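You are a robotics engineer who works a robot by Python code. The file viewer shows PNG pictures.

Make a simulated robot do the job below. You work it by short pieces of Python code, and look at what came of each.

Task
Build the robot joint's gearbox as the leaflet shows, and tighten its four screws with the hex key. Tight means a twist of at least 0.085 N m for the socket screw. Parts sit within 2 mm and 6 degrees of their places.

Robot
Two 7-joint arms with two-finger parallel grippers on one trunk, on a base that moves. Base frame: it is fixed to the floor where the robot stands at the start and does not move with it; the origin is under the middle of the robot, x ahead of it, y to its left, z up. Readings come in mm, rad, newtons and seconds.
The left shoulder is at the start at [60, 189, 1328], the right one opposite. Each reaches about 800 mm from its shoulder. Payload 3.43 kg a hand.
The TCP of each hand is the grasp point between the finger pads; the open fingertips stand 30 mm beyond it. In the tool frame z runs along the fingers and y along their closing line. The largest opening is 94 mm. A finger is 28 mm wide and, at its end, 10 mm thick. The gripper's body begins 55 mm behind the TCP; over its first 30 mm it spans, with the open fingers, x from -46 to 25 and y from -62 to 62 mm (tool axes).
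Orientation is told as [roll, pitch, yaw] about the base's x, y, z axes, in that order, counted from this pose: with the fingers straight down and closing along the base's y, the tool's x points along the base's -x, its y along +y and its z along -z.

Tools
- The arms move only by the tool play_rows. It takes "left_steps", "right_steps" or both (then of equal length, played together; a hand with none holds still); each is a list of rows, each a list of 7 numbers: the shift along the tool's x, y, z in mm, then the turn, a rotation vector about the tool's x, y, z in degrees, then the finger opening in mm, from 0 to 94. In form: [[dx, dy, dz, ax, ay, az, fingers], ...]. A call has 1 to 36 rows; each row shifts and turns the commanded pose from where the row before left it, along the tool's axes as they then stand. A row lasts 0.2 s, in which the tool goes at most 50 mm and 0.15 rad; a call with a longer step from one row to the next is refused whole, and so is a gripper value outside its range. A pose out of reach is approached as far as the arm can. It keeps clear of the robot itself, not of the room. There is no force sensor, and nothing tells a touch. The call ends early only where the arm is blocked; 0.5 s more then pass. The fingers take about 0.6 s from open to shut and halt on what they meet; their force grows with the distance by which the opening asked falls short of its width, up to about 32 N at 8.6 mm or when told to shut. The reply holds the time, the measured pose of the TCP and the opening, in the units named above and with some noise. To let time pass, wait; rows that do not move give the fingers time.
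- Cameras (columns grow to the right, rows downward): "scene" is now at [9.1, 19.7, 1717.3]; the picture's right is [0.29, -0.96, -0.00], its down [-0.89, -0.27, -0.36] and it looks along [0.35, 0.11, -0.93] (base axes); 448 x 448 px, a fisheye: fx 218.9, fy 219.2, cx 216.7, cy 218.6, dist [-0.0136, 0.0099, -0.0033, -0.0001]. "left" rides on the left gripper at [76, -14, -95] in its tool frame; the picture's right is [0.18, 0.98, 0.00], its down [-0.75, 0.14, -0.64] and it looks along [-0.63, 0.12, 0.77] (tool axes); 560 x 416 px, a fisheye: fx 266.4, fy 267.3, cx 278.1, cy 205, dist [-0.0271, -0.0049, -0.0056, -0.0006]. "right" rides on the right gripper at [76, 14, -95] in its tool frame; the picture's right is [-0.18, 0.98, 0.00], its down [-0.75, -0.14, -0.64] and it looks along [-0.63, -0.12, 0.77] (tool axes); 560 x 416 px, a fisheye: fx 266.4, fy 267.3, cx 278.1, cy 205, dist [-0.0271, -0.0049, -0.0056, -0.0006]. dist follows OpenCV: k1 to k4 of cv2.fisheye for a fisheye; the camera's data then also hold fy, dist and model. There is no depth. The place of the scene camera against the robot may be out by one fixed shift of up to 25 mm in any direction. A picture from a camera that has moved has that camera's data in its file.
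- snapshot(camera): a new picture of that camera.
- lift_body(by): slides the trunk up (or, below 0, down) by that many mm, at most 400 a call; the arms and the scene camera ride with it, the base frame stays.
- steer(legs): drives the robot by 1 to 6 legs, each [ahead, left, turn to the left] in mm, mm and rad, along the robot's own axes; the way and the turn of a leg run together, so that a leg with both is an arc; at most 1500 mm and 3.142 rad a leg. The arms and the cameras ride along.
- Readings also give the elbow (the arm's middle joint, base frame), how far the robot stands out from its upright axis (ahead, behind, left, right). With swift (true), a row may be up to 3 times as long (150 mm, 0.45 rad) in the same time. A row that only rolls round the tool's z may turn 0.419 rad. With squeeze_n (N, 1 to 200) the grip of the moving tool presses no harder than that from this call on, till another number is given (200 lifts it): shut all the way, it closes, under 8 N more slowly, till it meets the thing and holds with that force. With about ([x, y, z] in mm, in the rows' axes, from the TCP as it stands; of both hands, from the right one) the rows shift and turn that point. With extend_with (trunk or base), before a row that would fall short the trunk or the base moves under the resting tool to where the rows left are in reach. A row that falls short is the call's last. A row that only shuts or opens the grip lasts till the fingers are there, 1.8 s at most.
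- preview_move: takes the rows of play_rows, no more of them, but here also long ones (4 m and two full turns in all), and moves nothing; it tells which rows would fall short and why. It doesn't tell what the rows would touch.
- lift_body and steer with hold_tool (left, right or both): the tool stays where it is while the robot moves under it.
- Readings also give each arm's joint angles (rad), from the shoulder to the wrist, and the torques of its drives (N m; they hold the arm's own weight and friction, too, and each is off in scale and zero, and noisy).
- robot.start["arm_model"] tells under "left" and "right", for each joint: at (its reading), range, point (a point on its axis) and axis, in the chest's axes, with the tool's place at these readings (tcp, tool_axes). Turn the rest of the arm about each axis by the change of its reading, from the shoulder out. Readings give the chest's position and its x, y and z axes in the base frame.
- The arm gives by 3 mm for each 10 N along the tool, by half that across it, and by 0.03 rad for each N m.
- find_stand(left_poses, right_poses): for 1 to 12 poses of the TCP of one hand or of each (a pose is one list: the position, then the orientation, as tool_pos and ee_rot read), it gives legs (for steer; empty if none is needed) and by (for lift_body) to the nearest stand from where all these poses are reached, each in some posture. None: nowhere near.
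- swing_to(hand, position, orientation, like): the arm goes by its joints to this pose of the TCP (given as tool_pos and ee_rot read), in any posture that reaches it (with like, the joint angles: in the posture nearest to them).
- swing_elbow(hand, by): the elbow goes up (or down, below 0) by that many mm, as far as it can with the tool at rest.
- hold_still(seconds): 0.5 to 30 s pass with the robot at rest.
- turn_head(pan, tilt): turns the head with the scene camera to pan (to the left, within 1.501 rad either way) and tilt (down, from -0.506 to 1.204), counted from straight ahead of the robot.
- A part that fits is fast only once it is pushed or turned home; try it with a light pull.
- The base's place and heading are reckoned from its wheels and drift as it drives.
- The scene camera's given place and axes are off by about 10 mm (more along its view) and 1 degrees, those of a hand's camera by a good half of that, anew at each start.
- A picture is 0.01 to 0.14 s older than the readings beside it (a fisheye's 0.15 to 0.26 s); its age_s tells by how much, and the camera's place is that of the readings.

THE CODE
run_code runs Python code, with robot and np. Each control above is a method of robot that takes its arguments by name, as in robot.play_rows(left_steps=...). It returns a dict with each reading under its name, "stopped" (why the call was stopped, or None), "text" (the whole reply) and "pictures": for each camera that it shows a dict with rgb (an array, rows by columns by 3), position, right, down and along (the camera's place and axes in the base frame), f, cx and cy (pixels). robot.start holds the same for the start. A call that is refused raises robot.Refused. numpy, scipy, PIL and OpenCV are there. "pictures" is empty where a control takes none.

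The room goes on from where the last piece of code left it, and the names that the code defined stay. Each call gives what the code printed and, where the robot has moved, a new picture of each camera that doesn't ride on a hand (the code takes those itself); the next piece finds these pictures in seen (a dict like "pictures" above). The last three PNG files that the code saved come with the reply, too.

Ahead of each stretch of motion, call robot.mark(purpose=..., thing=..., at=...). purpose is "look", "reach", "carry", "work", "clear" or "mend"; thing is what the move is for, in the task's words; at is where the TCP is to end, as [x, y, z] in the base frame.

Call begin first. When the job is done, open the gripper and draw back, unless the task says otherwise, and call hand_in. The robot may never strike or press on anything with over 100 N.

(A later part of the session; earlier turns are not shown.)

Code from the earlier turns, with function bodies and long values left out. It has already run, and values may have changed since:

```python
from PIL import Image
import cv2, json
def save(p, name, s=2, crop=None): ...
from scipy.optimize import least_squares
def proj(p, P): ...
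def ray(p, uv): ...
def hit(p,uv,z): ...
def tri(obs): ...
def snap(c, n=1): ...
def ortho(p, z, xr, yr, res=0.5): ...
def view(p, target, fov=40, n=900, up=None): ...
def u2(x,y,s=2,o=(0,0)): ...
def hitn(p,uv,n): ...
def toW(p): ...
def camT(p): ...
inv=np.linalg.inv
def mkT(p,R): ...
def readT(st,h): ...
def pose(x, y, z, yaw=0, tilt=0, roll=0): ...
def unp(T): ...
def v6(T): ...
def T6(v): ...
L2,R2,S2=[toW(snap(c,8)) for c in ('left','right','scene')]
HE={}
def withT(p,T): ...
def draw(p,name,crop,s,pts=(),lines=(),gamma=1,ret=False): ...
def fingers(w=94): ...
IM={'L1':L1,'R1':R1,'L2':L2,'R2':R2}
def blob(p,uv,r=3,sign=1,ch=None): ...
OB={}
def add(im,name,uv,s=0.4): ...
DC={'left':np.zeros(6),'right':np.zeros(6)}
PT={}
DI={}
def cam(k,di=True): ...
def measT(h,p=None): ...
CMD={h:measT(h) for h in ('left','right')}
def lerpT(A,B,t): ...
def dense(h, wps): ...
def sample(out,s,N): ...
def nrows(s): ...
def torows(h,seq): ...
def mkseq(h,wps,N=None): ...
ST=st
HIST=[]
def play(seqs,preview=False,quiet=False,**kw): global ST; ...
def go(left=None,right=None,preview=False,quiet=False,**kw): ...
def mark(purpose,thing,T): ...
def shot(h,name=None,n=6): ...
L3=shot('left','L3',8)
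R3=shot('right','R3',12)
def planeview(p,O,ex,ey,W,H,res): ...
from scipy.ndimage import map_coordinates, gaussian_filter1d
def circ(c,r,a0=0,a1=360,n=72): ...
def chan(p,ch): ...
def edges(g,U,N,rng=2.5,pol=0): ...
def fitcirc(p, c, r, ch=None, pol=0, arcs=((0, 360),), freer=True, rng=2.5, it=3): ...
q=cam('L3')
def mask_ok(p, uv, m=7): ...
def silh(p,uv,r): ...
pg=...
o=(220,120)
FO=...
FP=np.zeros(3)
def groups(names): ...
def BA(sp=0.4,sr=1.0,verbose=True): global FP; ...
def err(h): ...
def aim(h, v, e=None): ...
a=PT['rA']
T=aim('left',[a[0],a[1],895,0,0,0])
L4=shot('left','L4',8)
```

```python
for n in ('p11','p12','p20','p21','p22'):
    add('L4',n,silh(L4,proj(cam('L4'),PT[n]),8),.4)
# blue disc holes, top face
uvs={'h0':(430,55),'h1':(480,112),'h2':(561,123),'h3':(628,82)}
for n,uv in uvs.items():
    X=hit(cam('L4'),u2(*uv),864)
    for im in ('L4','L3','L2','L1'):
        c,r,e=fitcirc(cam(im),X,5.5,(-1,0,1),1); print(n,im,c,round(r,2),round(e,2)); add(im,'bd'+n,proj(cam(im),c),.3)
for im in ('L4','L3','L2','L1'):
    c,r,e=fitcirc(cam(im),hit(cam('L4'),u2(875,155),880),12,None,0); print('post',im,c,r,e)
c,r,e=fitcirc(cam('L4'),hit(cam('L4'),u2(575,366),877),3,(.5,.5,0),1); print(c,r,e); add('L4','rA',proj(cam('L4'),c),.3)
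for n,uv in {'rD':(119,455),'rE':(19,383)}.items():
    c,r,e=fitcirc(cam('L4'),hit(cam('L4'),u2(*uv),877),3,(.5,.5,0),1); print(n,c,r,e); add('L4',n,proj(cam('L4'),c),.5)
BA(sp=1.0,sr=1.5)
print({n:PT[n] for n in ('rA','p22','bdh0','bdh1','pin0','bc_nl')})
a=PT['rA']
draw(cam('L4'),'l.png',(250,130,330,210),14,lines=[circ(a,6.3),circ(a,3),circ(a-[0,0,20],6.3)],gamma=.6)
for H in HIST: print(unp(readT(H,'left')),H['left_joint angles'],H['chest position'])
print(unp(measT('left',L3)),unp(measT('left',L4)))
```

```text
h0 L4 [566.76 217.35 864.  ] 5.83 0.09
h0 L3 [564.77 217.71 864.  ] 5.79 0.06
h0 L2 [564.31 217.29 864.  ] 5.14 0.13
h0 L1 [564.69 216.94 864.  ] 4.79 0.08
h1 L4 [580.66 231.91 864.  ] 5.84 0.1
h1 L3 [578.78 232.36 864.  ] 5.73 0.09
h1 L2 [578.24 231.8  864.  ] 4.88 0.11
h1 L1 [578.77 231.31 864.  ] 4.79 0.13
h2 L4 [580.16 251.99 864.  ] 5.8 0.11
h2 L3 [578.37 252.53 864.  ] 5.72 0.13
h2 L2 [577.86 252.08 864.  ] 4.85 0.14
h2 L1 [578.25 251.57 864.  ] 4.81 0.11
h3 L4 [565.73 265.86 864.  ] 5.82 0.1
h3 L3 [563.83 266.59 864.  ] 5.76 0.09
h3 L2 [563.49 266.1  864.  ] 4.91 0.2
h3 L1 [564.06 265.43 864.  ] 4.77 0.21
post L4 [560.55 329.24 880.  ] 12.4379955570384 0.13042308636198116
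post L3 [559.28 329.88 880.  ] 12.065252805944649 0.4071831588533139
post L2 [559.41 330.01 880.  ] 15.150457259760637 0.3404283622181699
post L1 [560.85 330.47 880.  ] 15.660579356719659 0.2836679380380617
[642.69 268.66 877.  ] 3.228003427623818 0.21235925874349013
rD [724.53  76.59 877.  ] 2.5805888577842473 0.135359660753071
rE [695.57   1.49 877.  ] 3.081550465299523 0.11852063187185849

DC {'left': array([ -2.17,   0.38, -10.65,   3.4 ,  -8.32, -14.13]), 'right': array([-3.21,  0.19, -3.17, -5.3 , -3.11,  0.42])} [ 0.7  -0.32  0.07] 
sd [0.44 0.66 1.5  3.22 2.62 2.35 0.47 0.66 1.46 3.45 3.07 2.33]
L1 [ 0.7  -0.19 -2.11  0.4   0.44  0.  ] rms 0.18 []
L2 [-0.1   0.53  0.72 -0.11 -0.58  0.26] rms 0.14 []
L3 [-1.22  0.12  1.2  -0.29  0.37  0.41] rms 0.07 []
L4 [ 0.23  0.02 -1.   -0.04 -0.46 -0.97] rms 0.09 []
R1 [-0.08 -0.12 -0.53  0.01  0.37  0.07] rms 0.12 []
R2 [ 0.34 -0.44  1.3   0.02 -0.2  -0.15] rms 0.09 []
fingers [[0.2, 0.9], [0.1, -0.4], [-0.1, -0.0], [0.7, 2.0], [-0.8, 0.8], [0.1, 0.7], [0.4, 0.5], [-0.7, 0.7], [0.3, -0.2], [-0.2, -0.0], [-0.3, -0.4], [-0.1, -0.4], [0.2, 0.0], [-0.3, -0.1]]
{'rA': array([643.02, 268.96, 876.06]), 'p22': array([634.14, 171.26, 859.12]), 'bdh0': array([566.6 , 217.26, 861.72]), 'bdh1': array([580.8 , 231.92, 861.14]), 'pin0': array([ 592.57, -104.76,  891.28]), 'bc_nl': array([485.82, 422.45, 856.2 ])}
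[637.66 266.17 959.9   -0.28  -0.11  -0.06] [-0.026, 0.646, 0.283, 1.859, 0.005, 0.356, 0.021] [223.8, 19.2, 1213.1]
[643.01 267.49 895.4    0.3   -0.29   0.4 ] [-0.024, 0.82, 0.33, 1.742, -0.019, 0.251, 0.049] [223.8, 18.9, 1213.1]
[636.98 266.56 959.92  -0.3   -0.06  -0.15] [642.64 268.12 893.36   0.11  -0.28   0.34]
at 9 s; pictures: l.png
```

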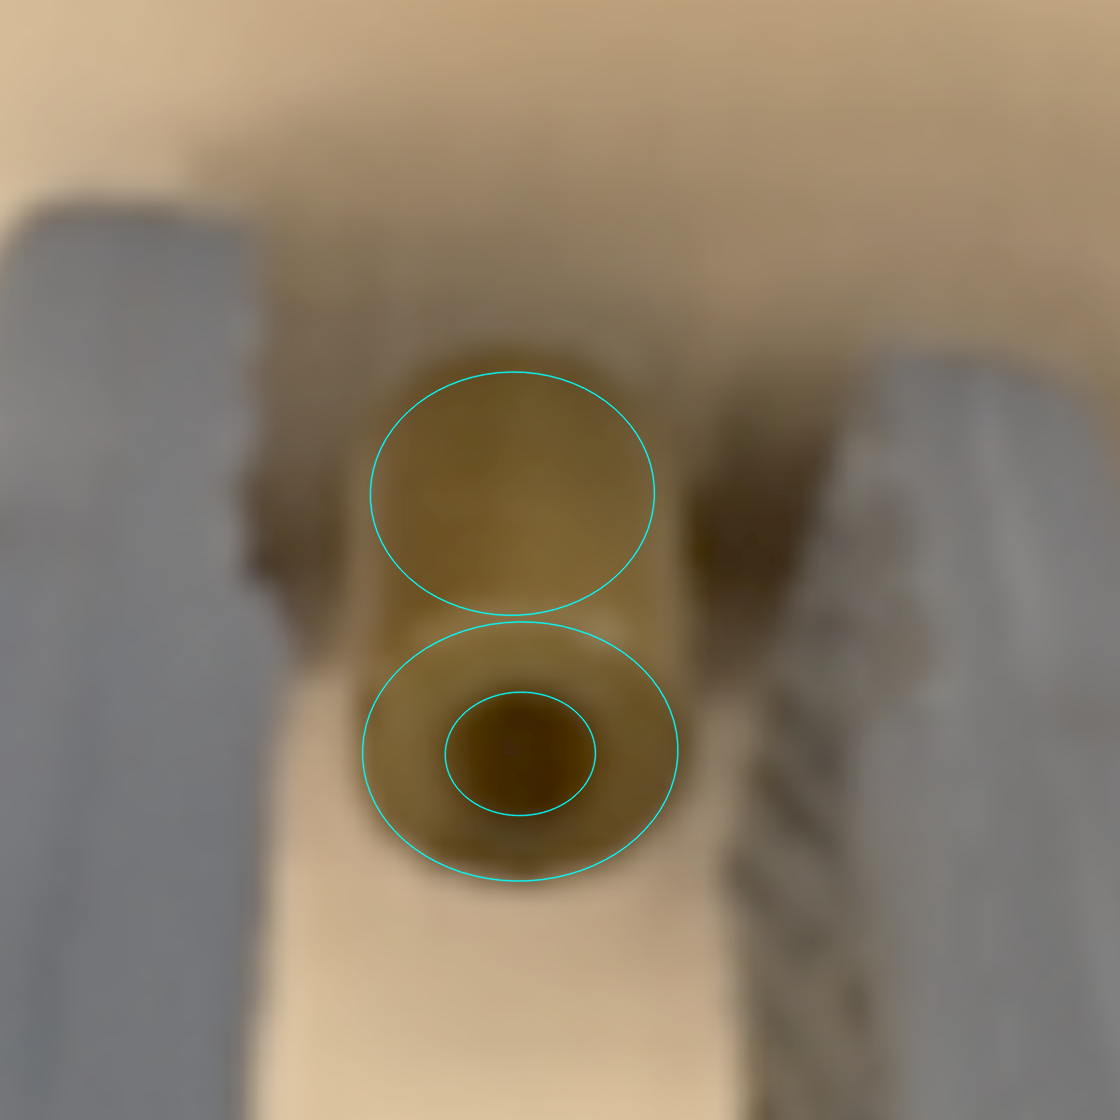

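```python
so={'so0':{'R1':(660,157),'R2':(697,208),'L1':(244,119),'L2':(163,155)},
'so1':{'R1':(673,284),'R2':(705,368),'L1':(247,226),'L2':(176,284)},
'so2':{'R1':(795,270),'R2':(854,347),'L1':(346,236),'L2':(288,298)},
'so3':{'R1':(795,147),'R2':(870,197),'L1':(352,117),'L2':(284,150)}}
for n,d in so.items():
    for im,uv in d.items():
        c,r,e=fitcirc(cam(im),hit(cam(im),u2(*uv),903),2.7,None,1,freer=False,rng=1.5); u=proj(cam(im),c); print(n,im,(u-u2(*uv)).round(1),end='; ')
        add(im,n,u,.5)
for im,uv in {'L1':(290,178),'R1':(737,219),'L2':(215,229)}.items(): add(im,'shaft',blob(IM[im],u2(*uv),4),.4)
BA(sp=.9,sr=1.5)
for n in PT:
    if n[:2] in('so','sh','pi'): print(n,PT[n])
P=np.array([PT['pin%d'%k] for k in range(9)]); C0=P.mean(0); print(C0,np.linalg.norm(P-C0,axis=1),np.degrees(np.arctan2(*(P-C0)[:,1::-1].T)))
def plate(z,h=70): return [np.linspace(C0*[1,1,0]+[a,b,z],C0*[1,1,0]+[c,d,z],20) for a,b,c,d in ((h,h,h,-h),(h,-h,-h,-h),(-h,-h,-h,h),(-h,h,h,h))]
ls=plate(867)+plate(854.3)+[circ(p,2.5) for p in P]+[circ(p*[1,1,0]+[0,0,867],2.5) for p in P]+[circ(PT[n],7) for n in so]+[circ(PT[n]*[1,1,0]+[0,0,867],7) for n in so]
draw(cam('R2'),'r.png',(290,60,450,200),8,lines=ls,gamma=.6); draw(cam('L2'),'l.png',(60,40,180,160),9,lines=ls,gamma=.6)
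```

```text
so0 R1 [-0.2  0.3]; so0 R2 [0.5 0.1]; so0 L1 [-1.1 -0.3]; so0 L2 [-2.  -0.4]; so1 R1 [-0.3  0.1]; so1 R2 [-0.1  0.5]; so1 L1 [-1.4  1.1]; so1 L2 [-1.1  1.3]; so2 R1 [-1.   0.4]; so2 R2 [0.2 0.6]; so2 L1 [-0.6  0.4]; so2 L2 [-0.5  0.8]; so3 R1 [-0.3  0.9]; so3 R2 [0.2 0.8]; so3 L1 [-0.5  0.8]; so3 L2 [-0.5  0.2]; 
DC {'left': array([ -2.16,   0.36, -10.68,   3.24,  -8.41, -14.18]), 'right': array([-3.21,  0.2 , -3.16, -5.22, -3.1 ,  0.34])} [ 0.7  -0.32  0.07] 
sd [0.43 0.64 1.5  3.04 2.51 2.24 0.46 0.65 1.46 3.29 2.98 2.24]
L1 [ 0.69 -0.23 -2.06  0.49  0.48  0.09] rms 0.18 []
L2 [-0.07  0.46  0.74 -0.18 -0.57  0.21] rms 0.14 []
L3 [-1.21  0.1   1.2  -0.31  0.34  0.39] rms 0.07 []
L4 [ 0.23  0.02 -0.99 -0.02 -0.48 -0.98] rms 0.09 []
R1 [-0.09 -0.06 -0.53  0.01  0.45  0.06] rms 0.12 []
R2 [ 0.32 -0.36  1.19  0.   -0.26 -0.14] rms 0.13 []
fingers [[0.2, 0.9], [0.1, -0.4], [-0.1, -0.0], [0.7, 2.0], [-0.8, 0.8], [0.1, 0.7], [0.4, 0.5], [-0.7, 0.7], [0.3, -0.2], [-0.2, -0.0], [-0.3, -0.4], [-0.1, -0.4], [0.2, 0.0], [-0.3, -0.1]]
pin0 [ 592.58 -104.76  891.28]
pin1 [621.98 -94.29 891.29]
pin2 [637.98 -66.86 891.29]
pin3 [632.55 -35.89 891.3 ]
pin4 [608.68 -15.55 891.29]
pin5 [577.45 -15.22 891.31]
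pin6 [553.16 -35.38 891.34]
pin7 [547.49 -66.17 891.33]
pin8 [563.19 -93.65 891.3 ]
shaft [592.9 -57.9 904.3]
so0 [ 540.25 -110.26  897.56]
so1 [ 644.12 -111.    897.54]
so2 [644.77  -6.73 897.56]
so3 [541.17  -5.99 897.55]
[592.79 -58.64 891.3 ] [46.12 46.08 45.93 45.82 45.93 46.05 45.95 45.92 45.85] [ -90.25  -50.68  -10.3    29.77   69.75  109.45  149.58 -170.57 -130.21]
at 9 s; pictures: r.png, l.png
```

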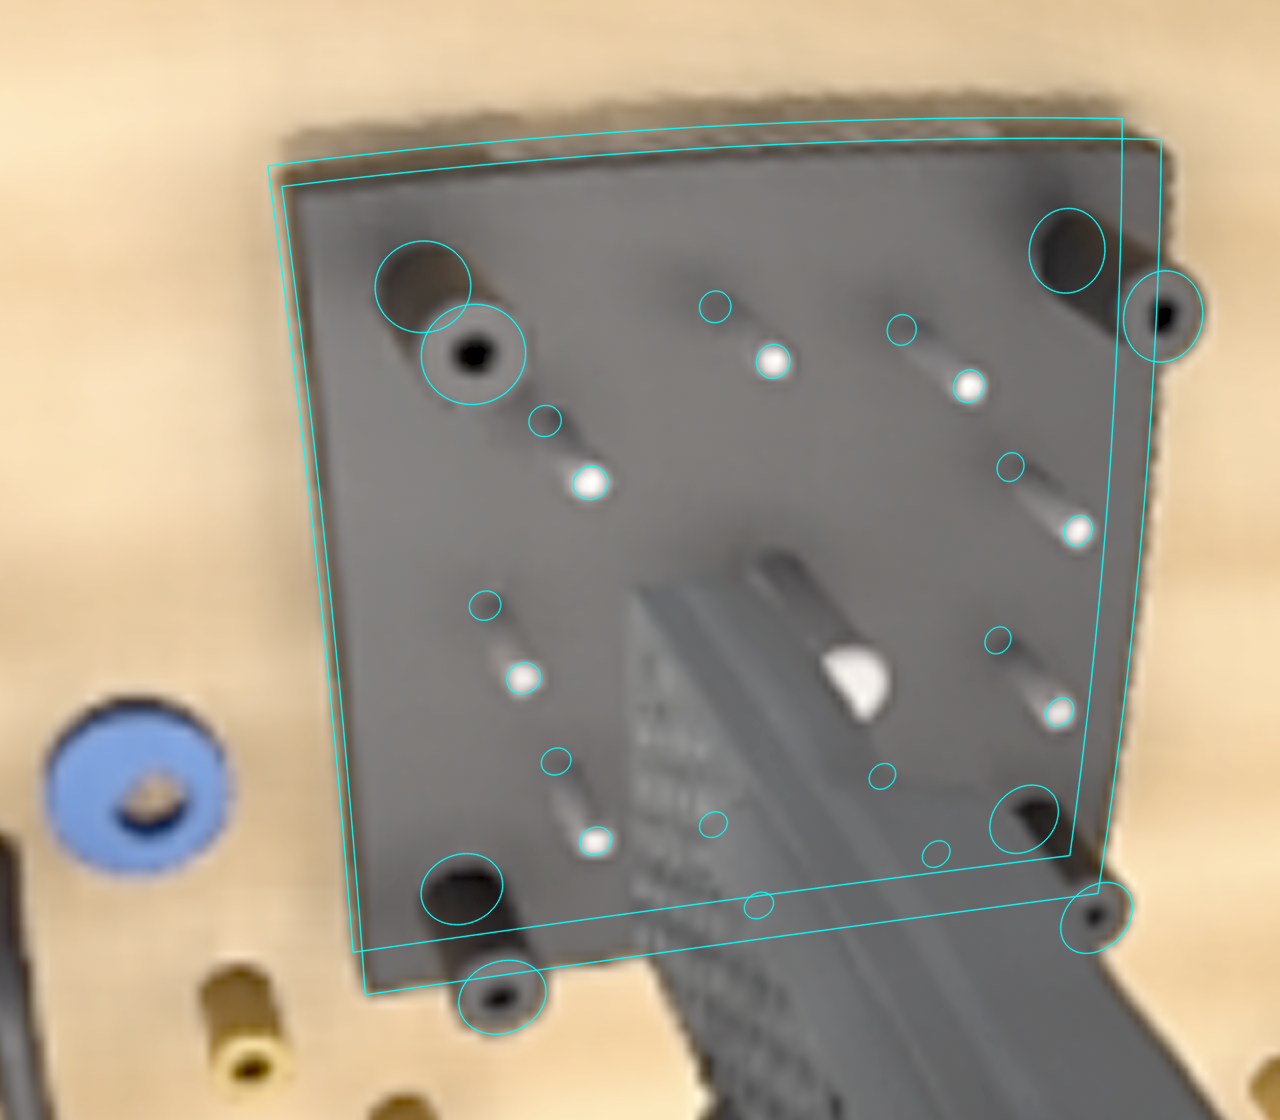

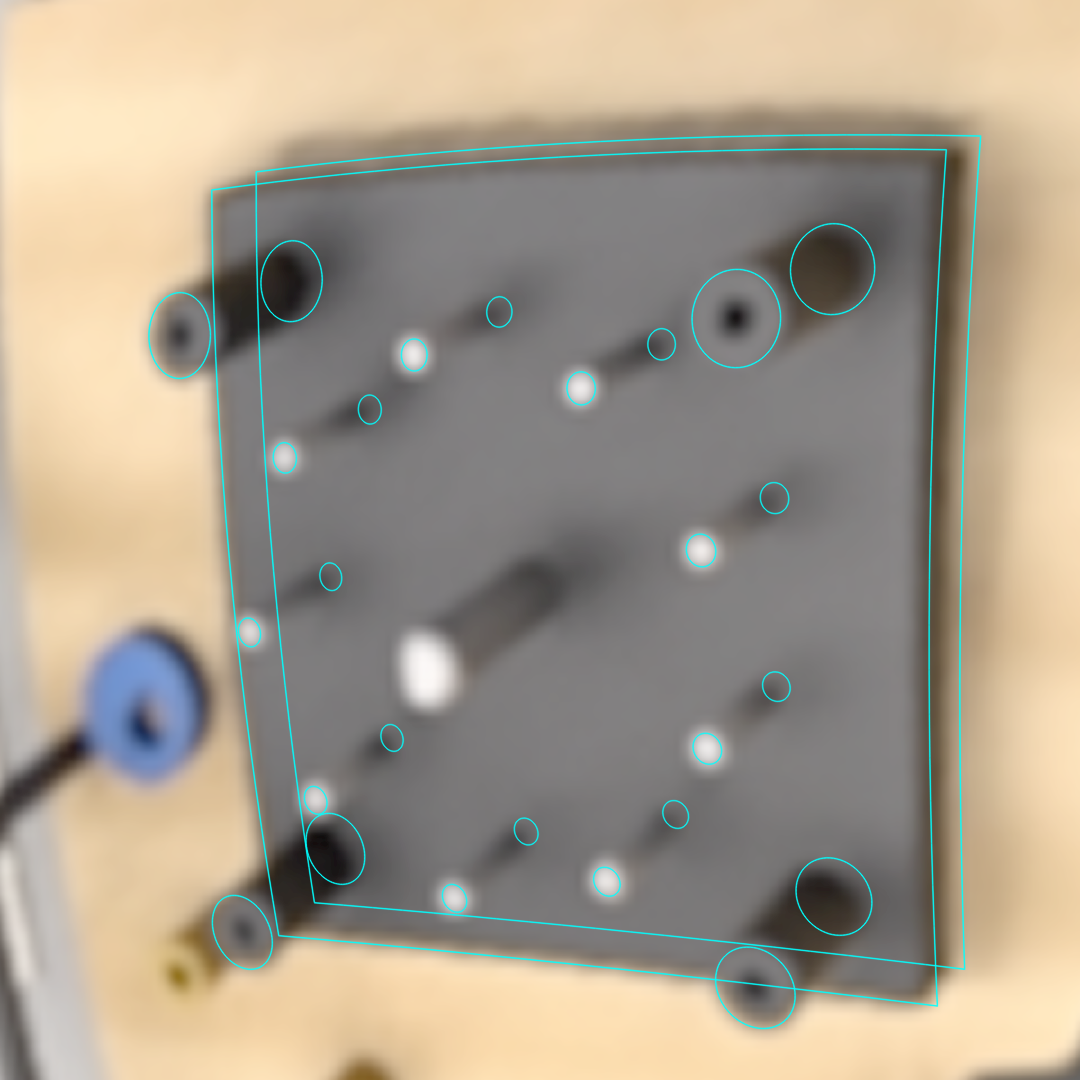

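```python
IM['L3']['cmd']=pose(639,266,960); IM['L4']['cmd']=CMD['left'].copy(); IM['R3']['cmd']=CMD['right'].copy()
IM['L2']['cmd']=measT('left',L2); IM['R2']['cmd']=measT('right',R2)
def shot(h,name=None,n=6):
    p=toW(snap(h,n)); p['h']=h; p['T']=camT(p); p['w']=ST[h+'_gripper_width']; p['st']=ST; p['cmd']=CMD[h].copy()
    if name: IM[name]=p
    return p
def grip(h,w,**kw):
    play({h:[(CMD[h],w)]},quiet=True,**kw); print(h,'width',ST[h+'_gripper_width'],'t',ST['clock'])
def toolT(q): return camT(q)@inv(HE[q['h']]@T6(DC[q['h']]))
print('true tool',unp(toolT(cam('L4'))),'cmd',unp(CMD['left']))
grip('left',0,squeeze_n=12)
L5=shot('left','L5',8)
q=withT(L5,camT(cam('L4')))
for n in ('p11','p12','p21','p22'): print(silh(L5,proj(q,PT[n]),8)-OB[('L4',n)][0],end=' ')
c,r,e=fitcirc(q,PT['rA'],3.1,(.5,.5,0),1); print(c,r,e)
draw(q,'l.png',(250,130,330,210),12,lines=[circ(c,6.4),circ(c,3.1),circ(c-[0,0,22],6.4)],gamma=.6)
```

```text
true tool [642.01 268.17 894.13   0.13  -0.26   0.29] cmd [643.35 268.7  895.08   0.3    0.06   0.15]
left width 13.3 t 10.7
[-0.1  -0.39] [ 0.1  -0.48] [ 0.03 -0.46] [ 0.22 -0.65] [642.72 270.36 876.12] 4.523460378800607 0.3953554232483758
at 11 s; pictures: scene, l.png
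```

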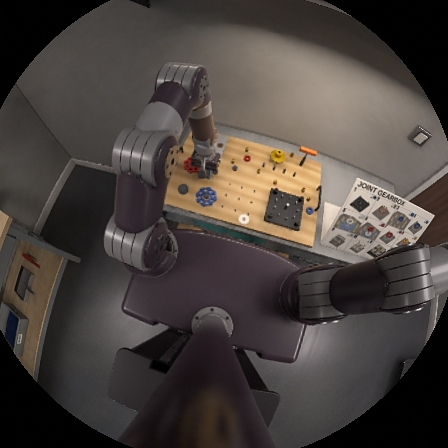

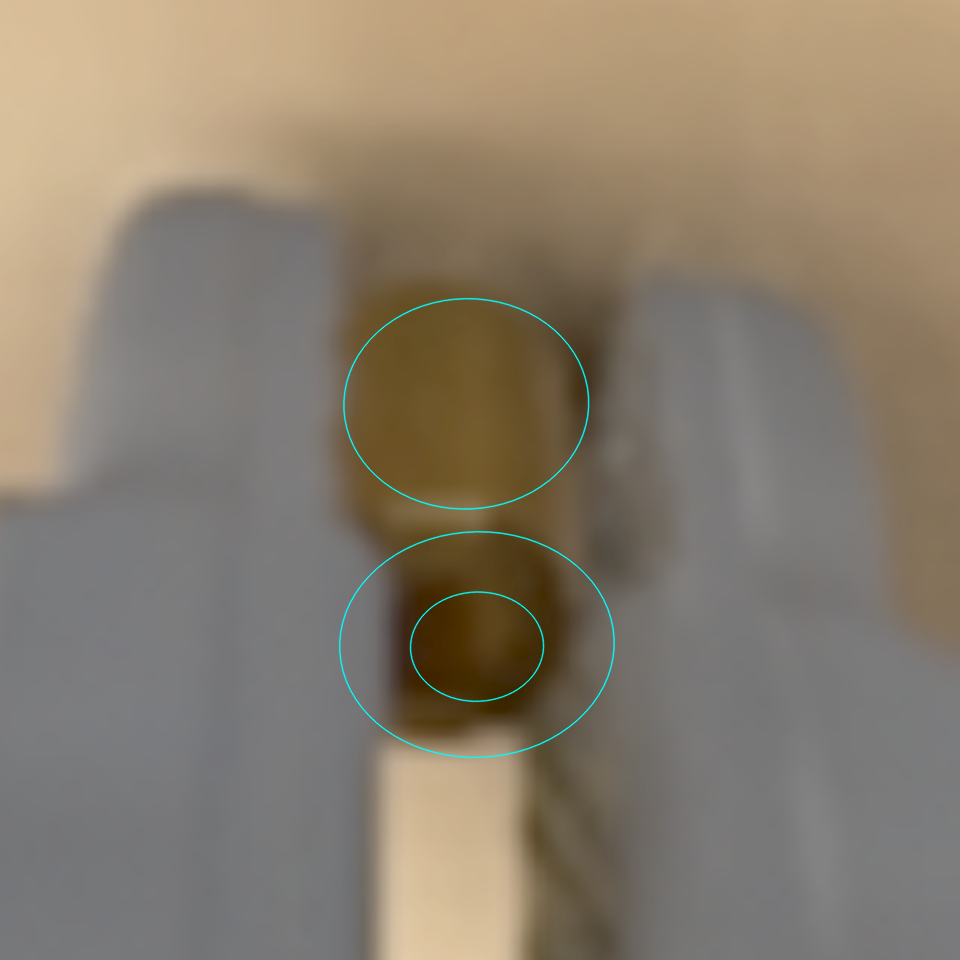

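```python
def xf(T,P): return np.asarray(P,float)@T[:3,:3].T+T[:3,3]
Tg=toolT(cam('L4')); top=xf(inv(Tg),PT['rA']); print(top); top[1]=0
ax=Tg[:3,:3].T@[0,0,1.]; ax[1]=0; bot=top-22*ax
def place(local,target,yaw,tilt=0,roll=0):
    T=pose(0,0,0,yaw,tilt,roll); T[:3,3]=np.asarray(target,float)-T[:3,:3]@local; return T
def go(left=None,right=None,preview=False,quiet=False,settle=1,**kw):
    seqs={h:mkseq(h,w) for h,w in (('left',left),('right',right)) if w}
    N=max(len(q) for q in seqs.values())+settle
    return play({h:q+[q[-1]]*(N-len(q)) for h,q in seqs.items()},preview,quiet,**kw)
def up(T,dz,dx=0,dy=0):
    T=T.copy(); T[:3,3]+=[dx,dy,dz]; return T
EL=unp(Tg)-unp(CMD['left']); print(EL)
Th=place(bot,PT['pin4']+[0,0,6],-25); Th=aim('left',unp(Th),EL)
mark('carry','roller onto its pin',Th)
go(left=[(up(CMD['left'],65),None,30,35),(up(Th,22),None,42,20),(Th,None,15)])
L6=shot('left','L6',8); save(L6,'l.png')
```

```text
[-1.06  0.68 18.01]
[-1.35 -0.53 -0.95 -0.17 -0.32  0.14]
left 13 rows t 13.8 cmd [608.97 -14.53 938.26 -24.83   0.32  -0.14] err [-2.02 -1.68  0.54  0.03  0.01  0.2 ] w 13.3
at 14 s; pictures: scene, l.png
```

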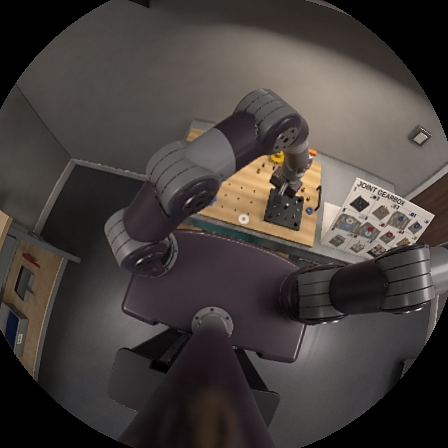

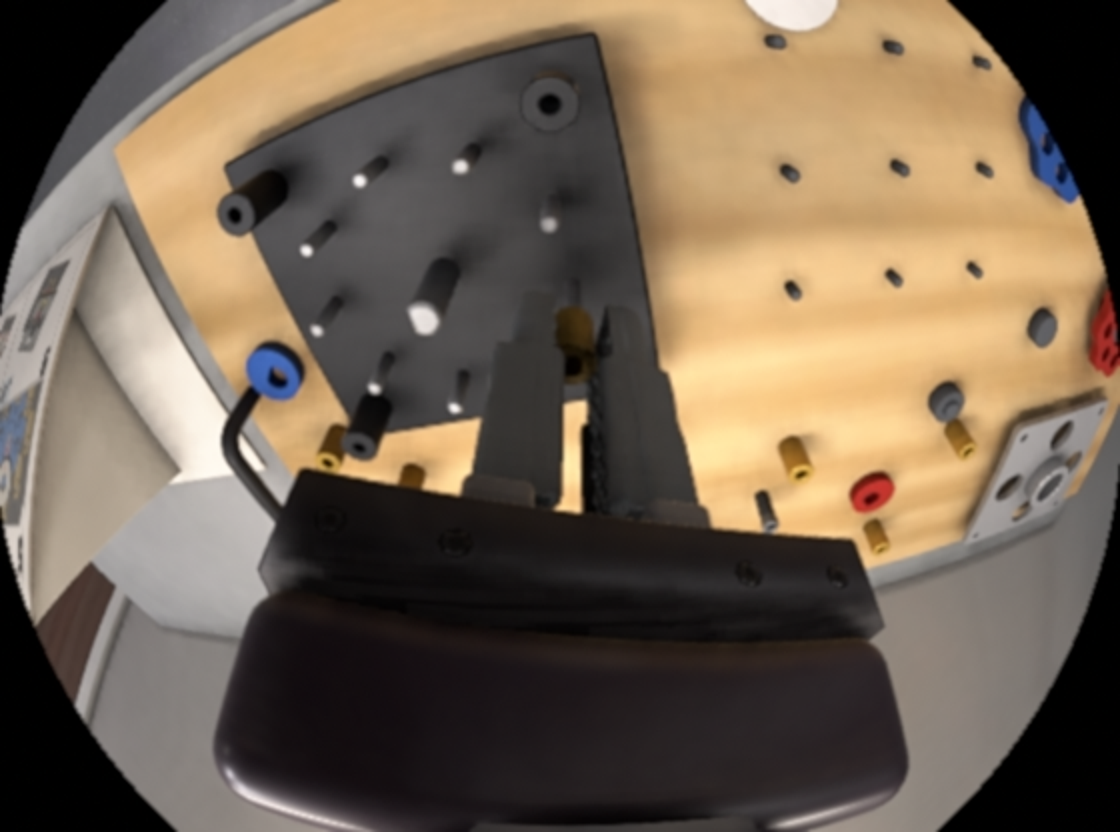

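```python
def toward(q,P): d=q['position']-P; return np.degrees(np.arctan2(d[1],d[0]))
def feat(q,n,P,rng):
    dist=np.linalg.norm(q['position']-P)
    if n.startswith('pin'):
        a=toward(q,P); c,r,e=fitcirc(q,P,2.5,None,-1,arcs=((a+60,a+300),),rng=rng)
        return (proj(q,c),.25) if 1.9<r<3.1 and e<.25 else None
    if n.startswith('so'):
        c,r,e=fitcirc(q,P,2.8,None,1,rng=rng)
        return (proj(q,c),.25) if 2<r<3.5 and e<.25 else None
    if n[0]=='r' and len(n)==2:
        c,r,e=fitcirc(q,P,3,(.5,.5,0),1,rng=rng)
        return (proj(q,c),.3) if 2.3<r<3.7 and e<.25 else None
    if n[0]=='p' and n[1].isdigit():
        u=silh(q,proj(q,P),int(np.clip(1300/dist,4,9)))
        return None if u is None or not np.isfinite(u).all() else (u,.4)
    if n.startswith('bdh'):
        c,r,e=fitcirc(q,P,5.8,(-1,0,1),1,rng=rng)
        return (proj(q,c),.3) if 5<r<6.5 and e<.25 else None
GONE={'rA'}
def pnp(p,obs,T0,sp=1.0,sr=2.):
    X=np.array([PT[n] for n in obs]); U=np.array([obs[n][0] for n in obs]); S=np.array([obs[n][1] for n in obs])
    f=lambda d:np.r_[((proj(withT(p,T0@T6(d)),X)-U)/S[:,None]).ravel(),d/np.array([sp]*3+[sr]*3)]
    so=least_squares(f,np.zeros(6),loss='soft_l1',f_scale=1.5); T=T0@T6(so.x)
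    return T,dict(zip(obs,proj(withT(p,T),X)-U))
def observe(name,skip=(),only=None,verbose=True,T0=None,sr=2.):
    p=IM[name]; T0=p['T']@T6(DC[p['h']]) if T0 is None else T0; T=T0
    for rng in (3,1.5):
        q=withT(p,T); obs={}
        for n,P in PT.items():
            if n in GONE or n in skip or (only and not n.startswith(only)): continue
            if not mask_ok(p,proj(q,P),6): continue
            try: o=feat(q,n,P,rng)
            except Exception as ex: o=None
            if o is not None and np.linalg.norm(o[0]-proj(q,P))<(4.5 if rng==3 else 1.5): obs[n]=o
        T,res=pnp(p,obs,T0,sr=sr)
    for k in [k for k in OB if k[0]==name]: del OB[k]
    for n,(u,s) in obs.items(): add(name,n,u,s)
    DI[name]=v6(inv(p['T']@T6(DC[p['h']]))@T)
    if verbose: print(name,'DI',DI[name],{n:e.round(1).tolist() for n,e in res.items()})
    return withT(p,T)
q=observe('L6',skip=('pin4','rF','rE'))
Tt=toolT(q); print('true-cmd',unp(Tt)-unp(CMD['left']),'roller bottom - pin',xf(Tt,bot)-PT['pin4'])
ls=[circ(PT['pin%d'%k],2.5) for k in range(9)]+[circ(PT[n],2.8) for n in so]+[circ(xf(Tt,bot),6.6),circ(xf(Tt,top),6.6),circ(PT['pin4']-[0,0,24],2.5)]
draw(q,'l.png',(100,30,330,240),6,lines=ls,gamma=.6); draw(q,'l2.png',(255,130,320,210),14,lines=ls,gamma=.5)
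```

```text
L6 DI [ 1.29  0.33  1.2  -1.72 -0.59 -2.96] {'pin0': [0.3, 0.2], 'pin1': [-0.2, -0.3], 'pin2': [0.1, -0.1], 'pin5': [0.4, -0.0], 'pin6': [0.0, -0.1], 'pin7': [0.2, 0.0], 'pin8': [0.4, 0.2], 'rB': [-0.1, 0.2], 'rC': [-0.0, 0.0], 'rD': [-0.3, 0.3], 'p01': [-0.0, -0.2], 'p10': [-0.3, -0.2], 'p11': [-0.0, -0.3], 'p12': [-0.1, -0.2], 'p20': [-0.1, -0.2], 'p21': [0.0, -0.1], 'p22': [0.1, -0.1], 'so0': [-0.3, 0.0], 'so1': [-0.4, 0.4], 'so3': [-0.1, -0.0]}
true-cmd [-0.57 -0.8  -0.05  0.14  0.13  0.08] roller bottom - pin [ 1.04 -0.44  6.91]
at 14 s; pictures: l.png, l2.png
```

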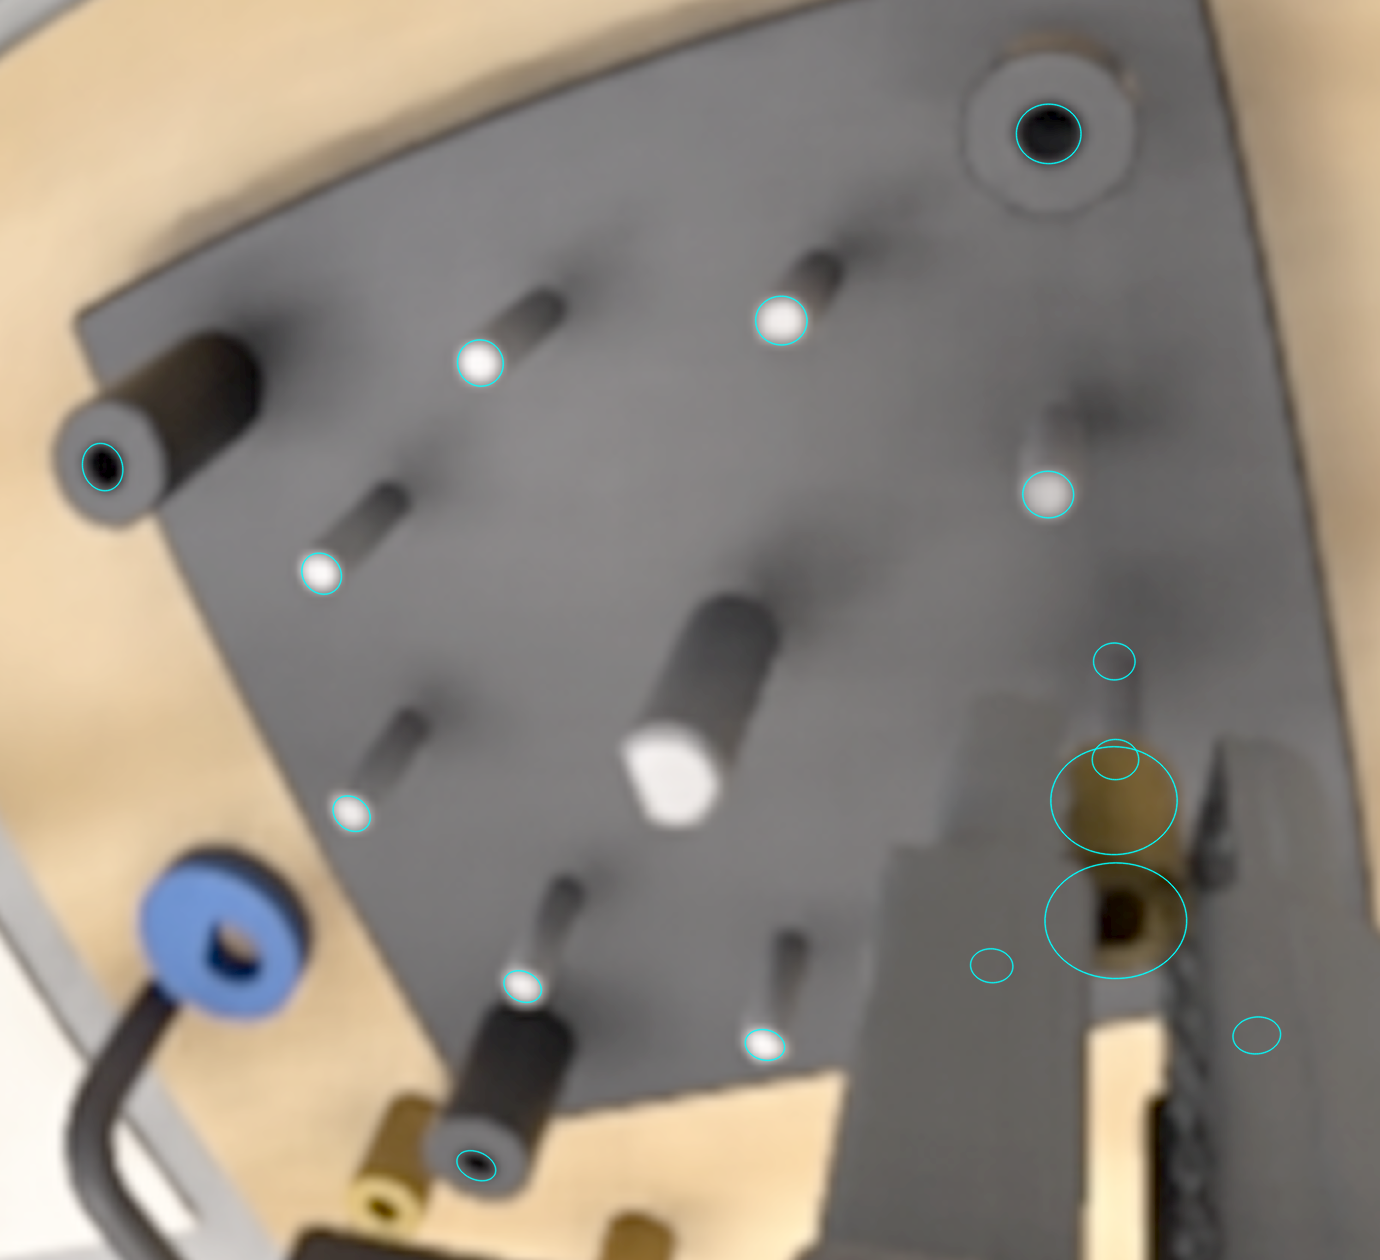

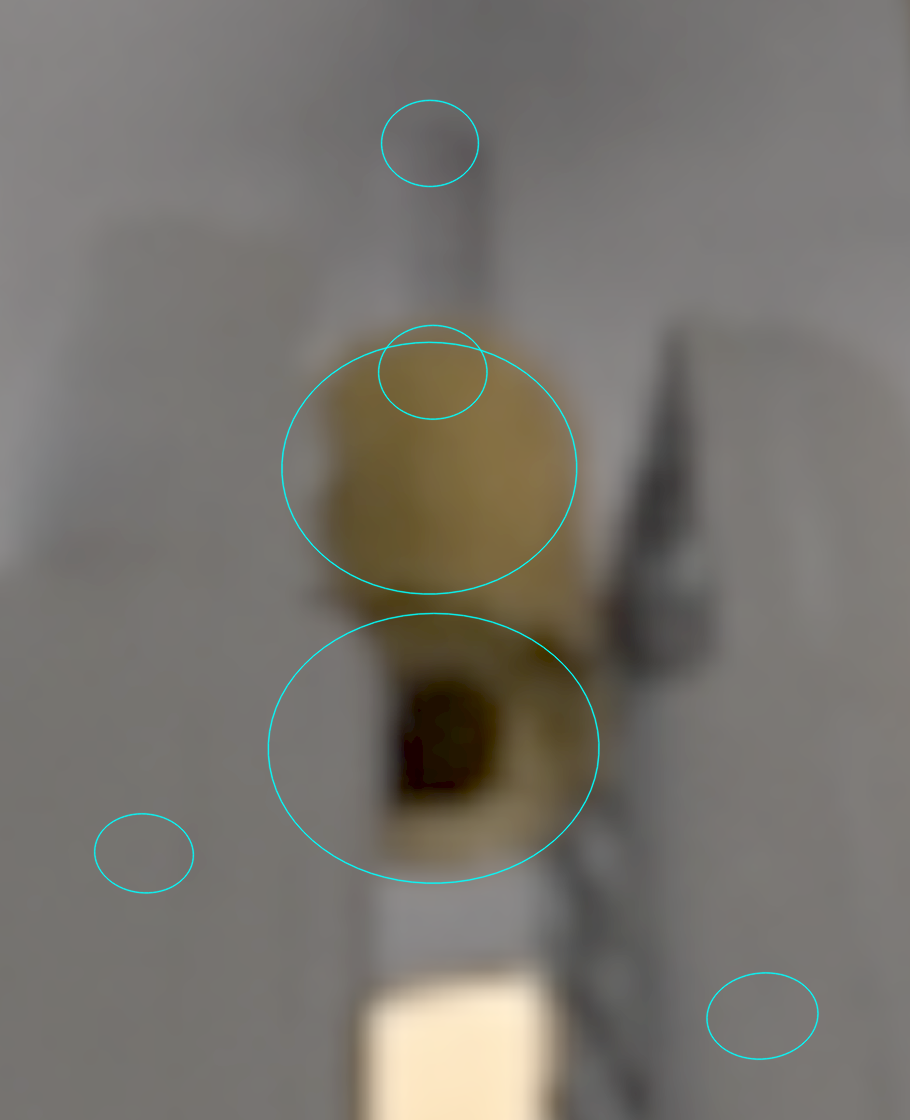

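```python
observe('L5'); 
for im in ('L1','L2','R1','R2'):
    q=cam(im)
    for k in range(9):
        n='pin%d'%k
        if (im,n) in OB: OB[(im,n)]=(OB[(im,n)][0],.4)
BA(sp=.8,sr=1.5)
def ring():
    global GB
    def model(x):
        d={'pin%d'%k:np.array([x[0]+x[3]*np.cos(np.radians(x[2]-90+40*k)),x[1]+x[3]*np.sin(np.radians(x[2]-90+40*k)),x[4]]) for k in range(9)}
        d.update({'so%d'%k:np.array([x[0]+x[5]*np.cos(np.radians(x[2]-135+90*k)),x[1]+x[5]*np.sin(np.radians(x[2]-135+90*k)),x[6]]) for k in range(4)}); return d
    s=least_squares(lambda x:np.concatenate([P-PT[n] for n,P in model(x).items()]),[592,-58,0,46,891,73.5,897.5]); GB=s.x
    print('ring',GB,'dev',np.abs(s.fun).max().round(2)); PT.update(model(GB))
ring()
print({n:PT[n] for n in ('rA','p22','p20','bdh0')})
for im in ('L4','L5','L6'):
    q=cam(im); print(im,unp(toolT(q))-unp(IM[im]['cmd']))
T5=toolT(cam('L5')); print('rA in tool (L5)',xf(inv(T5),PT['rA']))
def tcam(p): return withT(p,HE[p['h']]@T6(DC[p['h']]))
def fitT(p,c,r,**kw):
    # circle fit in the tool frame (plane normal to tool z)
    return fitcirc(tcam(p),c,r,**kw)
zt=xf(inv(T5),PT['rA'])[2]
print('hole L6',fitT(L6,[-.5,0,zt],3.1,ch=(.5,.5,0),pol=1,arcs=((-20,200),)))
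print('hole L4',fitT(L4,[-.5,0,zt],3.1,ch=(.5,.5,0),pol=1))
for Ln in (22,24):
    print('bottom L6',fitT(L6,[-.5,0,zt+Ln],6.6,ch=(1,0,-1),pol=-1,arcs=((-45,100),),freer=False),fitT(L6,[-.5,0,zt+Ln],6.6,ch=(1,0,-1),pol=-1,arcs=((-45,100),)))
    print('bottom L4',fitT(L4,[-.5,0,zt+Ln],6.6,ch=(0,0,1),pol=1,arcs=((-100,100),)))
print('top outer L4',fitT(L4,[-.5,0,zt],6.6,ch=(0,0,1),pol=1,arcs=((80,280),)))
```

```text
L5 DI [-1.59 -0.83  1.07  1.26  2.39  0.77] {'rD': [0.3, -0.2], 'p11': [0.1, 0.0], 'p12': [-0.2, 0.1], 'p20': [0.2, -0.2], 'p21': [0.1, 0.0], 'p22': [-0.1, 0.2], 'bdh0': [-0.1, -0.1], 'bdh1': [-0.1, -0.0], 'bdh2': [-0.0, -0.0], 'bdh3': [0.1, 0.0]}

DC {'left': array([ -2.17,   0.38, -11.07,   3.08,  -8.23, -14.14]), 'right': array([-3.44,  0.25, -3.52, -4.98, -1.82,  1.26])} [ 0.75 -0.27  0.07] 
sd [0.33 0.58 1.47 2.36 1.9  1.89 0.42 0.61 1.42 2.94 2.64 2.03]
L1 [ 0.71 -0.16 -2.49  0.66  0.48  0.6 ] rms 0.19 []
L2 [ 0.09  0.5   0.2  -0.24 -0.8   0.69] rms 0.15 []
L3 [-0.99  0.2   0.69 -0.37 -0.18  0.51] rms 0.06 []
L4 [ 0.45  0.16 -1.51 -0.12 -1.02 -0.92] rms 0.12 []
L5 [-1.24 -0.78  0.62  0.87  0.94  0.43] rms 0.12 []
L6 [ 0.98  0.46  0.59 -0.9   0.53 -1.77] rms 0.08 []
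R1 [-0.24 -0.21 -0.59  0.21  0.42  0.07] rms 0.13 []
R2 [ 0.3  -0.51  0.94  0.01 -0.26 -0.12] rms 0.15 []
fingers [[0.3, 0.9], [0.2, -0.4], [-0.3, -0.1], [0.5, 2.0], [-0.7, 0.8], [0.2, 0.8], [0.3, 0.5], [-0.8, 0.7], [0.2, -0.2], [-0.3, -0.1], [-0.3, -0.3], [-0.1, -0.3], [0.2, 0.1], [-0.3, 0.0]]
ring [592.03 -58.43  -0.41  45.94 892.27  73.44 898.12] dev 0.29
{'rA': array([642.32, 268.96, 877.28]), 'p22': array([633.52, 171.43, 860.18]), 'p20': array([632.69,  71.31, 860.19]), 'bdh0': array([566.15, 217.36, 862.41])}
L4 [-1.58 -0.42 -0.46 -0.2  -0.31  0.12]
L5 [-1.48 -0.31 -0.81 -0.22  0.09 -0.15]
L6 [-0.98 -0.86  0.44  0.13  0.07  0.17]
rA in tool (L5) [-0.41  0.58 17.  ]
hole L6 (array([-0.09, -0.67, 17.  ]), np.float64(3.4195686265688785), 0.19305784564635567)
hole L4 (array([-0.41,  0.61, 17.  ]), np.float64(3.2388223393148197), 0.21993179861178785)
bottom L6 (array([ 0.08, -0.18, 39.  ]), 6.6, 0.21630246544120946) (array([-0.  , -0.22, 39.  ]), np.float64(6.670492855516116), 0.23155699614058353)
bottom L4 (array([-0.16,  0.33, 39.  ]), np.float64(6.208001208930897), 0.22275032663604238)
bottom L6 (array([-0.98,  0.13, 41.  ]), 6.6, 0.21530402659356804) (array([-1.11,  0.07, 41.  ]), np.float64(6.714003856945999), 0.2259937378770773)
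bottom L4 (array([-1.32,  0.6 , 41.  ]), np.float64(6.294664713378292), 0.2232256741817075)
top outer L4 (array([-0.05,  0.54, 17.  ]), np.float64(6.829484789451442), 0.1343831817136523)
at 14 s; pictures: none, as the robot has not moved
```

```python
bot=np.array([0.03,-0.2,39.]); Tt=toolT(cam('L6'))
d=PT['pin4']-xf(Tt,bot); print(d)
T1=up(CMD['left'],d[2]+2,d[0],d[1])
go(left=[(T1,None,3),(up(T1,-9),None,3)])
L7=shot('left','L7',6); q=observe('L7',skip=('pin4','rF','rE'))
Tt=toolT(q); print('true-cmd',unp(Tt)-unp(CMD['left']),'roller bottom - pin',xf(Tt,bot)-PT['pin4'])
print(fitT(L7,bot,6.6,ch=(1,0,-1),pol=-1,arcs=((-45,100),),freer=False))
draw(tcam(L7),'l2.png',(255,130,320,210),10,lines=[circ(bot,6.6),circ(bot-[0,0,22],3.1)],gamma=.5)
print([H['left_joint torques'] for H in HIST[-2:]])
```

```text
[-0.08  0.29 -7.43]
left 8 rows t 16.3 cmd [608.89 -14.24 923.83 -24.83   0.32  -0.14] err [-0.5   0.09 -0.4   0.04 -0.14 -0.09] w 13.3
L7 DI [-0.68  0.14 -0.84 -0.31  1.6  -0.29] {'pin0': [0.2, 0.2], 'pin1': [-0.0, -0.2], 'pin2': [0.2, 0.1], 'pin5': [0.2, 0.0], 'pin6': [-0.0, 0.0], 'pin7': [-0.0, -0.2], 'pin8': [0.1, -0.1], 'rB': [0.1, -0.0], 'rC': [-0.2, 0.0], 'rD': [-0.2, 0.3], 'p01': [0.1, 0.0], 'p10': [0.0, 0.0], 'p11': [0.1, -0.1], 'p12': [0.0, -0.1], 'p20': [0.0, 0.1], 'p21': [-0.1, -0.1], 'p22': [-0.0, -0.1], 'so0': [-0.0, 0.1], 'so3': [-0.6, -0.1]}
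true-cmd [-1.   -0.26  0.37  0.11 -0.13 -0.03] roller bottom - pin [-0.2   0.54 -7.07]
(array([ 0.2 , -0.02, 39.  ]), 6.6, 0.2309025749610442)
[[0.37, -14.28, -8.73, -3.03, 0.12, -0.01, -0.06], [1.84, -14.1, -8.27, -2.68, -0.22, 0.13, 0.04]]
at 16 s; pictures: scene, l2.png
```

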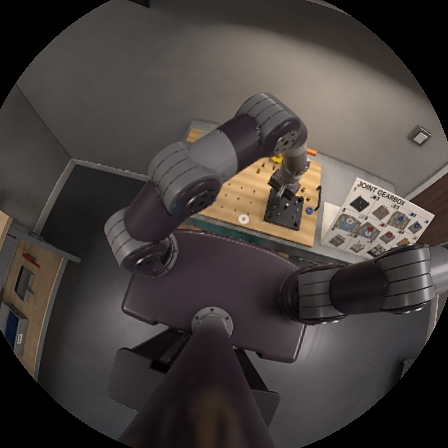

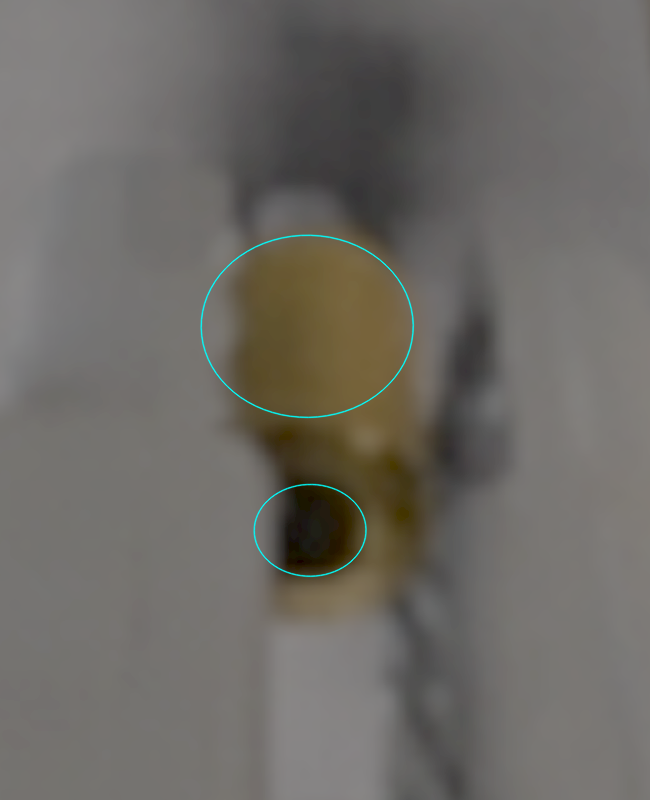

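```python
go(left=[(up(CMD['left'],-15.5,0,-0.4),None,6)])
L8=shot('left','L8',6); q=observe('L8',skip=('pin4','rF','rE'))
Tt=toolT(q); print('true-cmd',unp(Tt)-unp(CMD['left']),'roller bottom - pin',xf(Tt,bot)-PT['pin4'])
print(fitT(L8,bot,6.6,ch=(1,0,-1),pol=-1,arcs=((-45,100),),freer=False),ST['left_joint torques'])
a=draw(tcam(L8),'',(255,130,320,210),10,lines=[circ(bot,6.6),circ(bot-[0,0,22],3.1)],gamma=.5,ret=True)
mark('clear','roller on its pin',CMD['left'])
grip('left',18.5)
L9=shot('left','L9',6); q=observe('L9',skip=('pin4','rF','rE'));Tt=toolT(q); print('true-cmd',unp(Tt)-unp(CMD['left']),ST['left_joint torques'])
b=draw(q,'',(255,130,320,210),10,lines=[circ(PT['pin4']-[0,0,24],6.6),circ(PT['pin4'],2.5),circ(PT['pin4']-[0,0,2],6.6)],gamma=.5,ret=True)
Image.fromarray(np.hstack([a,b])).save('l2.png')
```

```text
left 5 rows t 17.4 cmd [608.89 -14.64 908.33 -24.83   0.32  -0.14] err [-0.8   1.19  2.43  0.08 -0.05  0.  ] w 13.3
L8 DI [-1.21 -0.02 -0.13 -0.77  0.44 -1.  ] {'pin0': [0.1, 0.0], 'pin1': [-0.1, 0.0], 'pin2': [0.3, 0.4], 'pin6': [-0.0, -0.2], 'pin7': [0.2, -0.1], 'pin8': [0.2, -0.1], 'rB': [-0.1, -0.1], 'rD': [-0.2, 0.2], 'p01': [0.2, 0.1], 'p10': [0.0, -0.0], 'p11': [0.1, -0.0], 'p12': [0.1, -0.0], 'p20': [-0.0, 0.0], 'p21': [-0.1, -0.0], 'p22': [-0.0, -0.1], 'so0': [-0.1, 0.0], 'so3': [-0.5, 0.0]}
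true-cmd [-1.1   0.08  2.6   0.14 -0.01 -0.01] roller bottom - pin [ -0.21   0.46 -20.34]
(array([ 0.46,  0.05, 39.  ]), 6.6, 0.2923492027593818) [0.37, -10.82, -6.09, -1.59, 0.1, 0.41, -0.05]
left width 18.8 t 18.8
L9 DI [ 0.89 -0.13  0.16 -1.42 -0.99 -3.74] {'pin0': [0.0, 0.4], 'pin1': [-0.0, 0.1], 'pin5': [0.3, -0.3], 'pin6': [0.0, -0.0], 'pin7': [0.2, -0.1], 'pin8': [0.1, -0.0], 'rB': [-0.0, -0.1], 'rC': [-0.2, 0.2], 'p01': [0.0, 0.1], 'p10': [-0.0, 0.0], 'p11': [0.1, -0.1], 'p12': [-0.1, -0.0], 'p20': [-0.1, 0.2], 'p21': [-0.1, 0.0], 'p22': [-0.1, -0.0], 'so0': [-0.1, 0.2], 'so3': [-0.4, -0.1]}
true-cmd [-1.15  0.94 -0.05  0.18 -0.05 -0.23] [-0.09, -13.96, -8.88, -3.26, 0.05, 0.04, 0.02]
at 19 s; pictures: scene, l2.png
```

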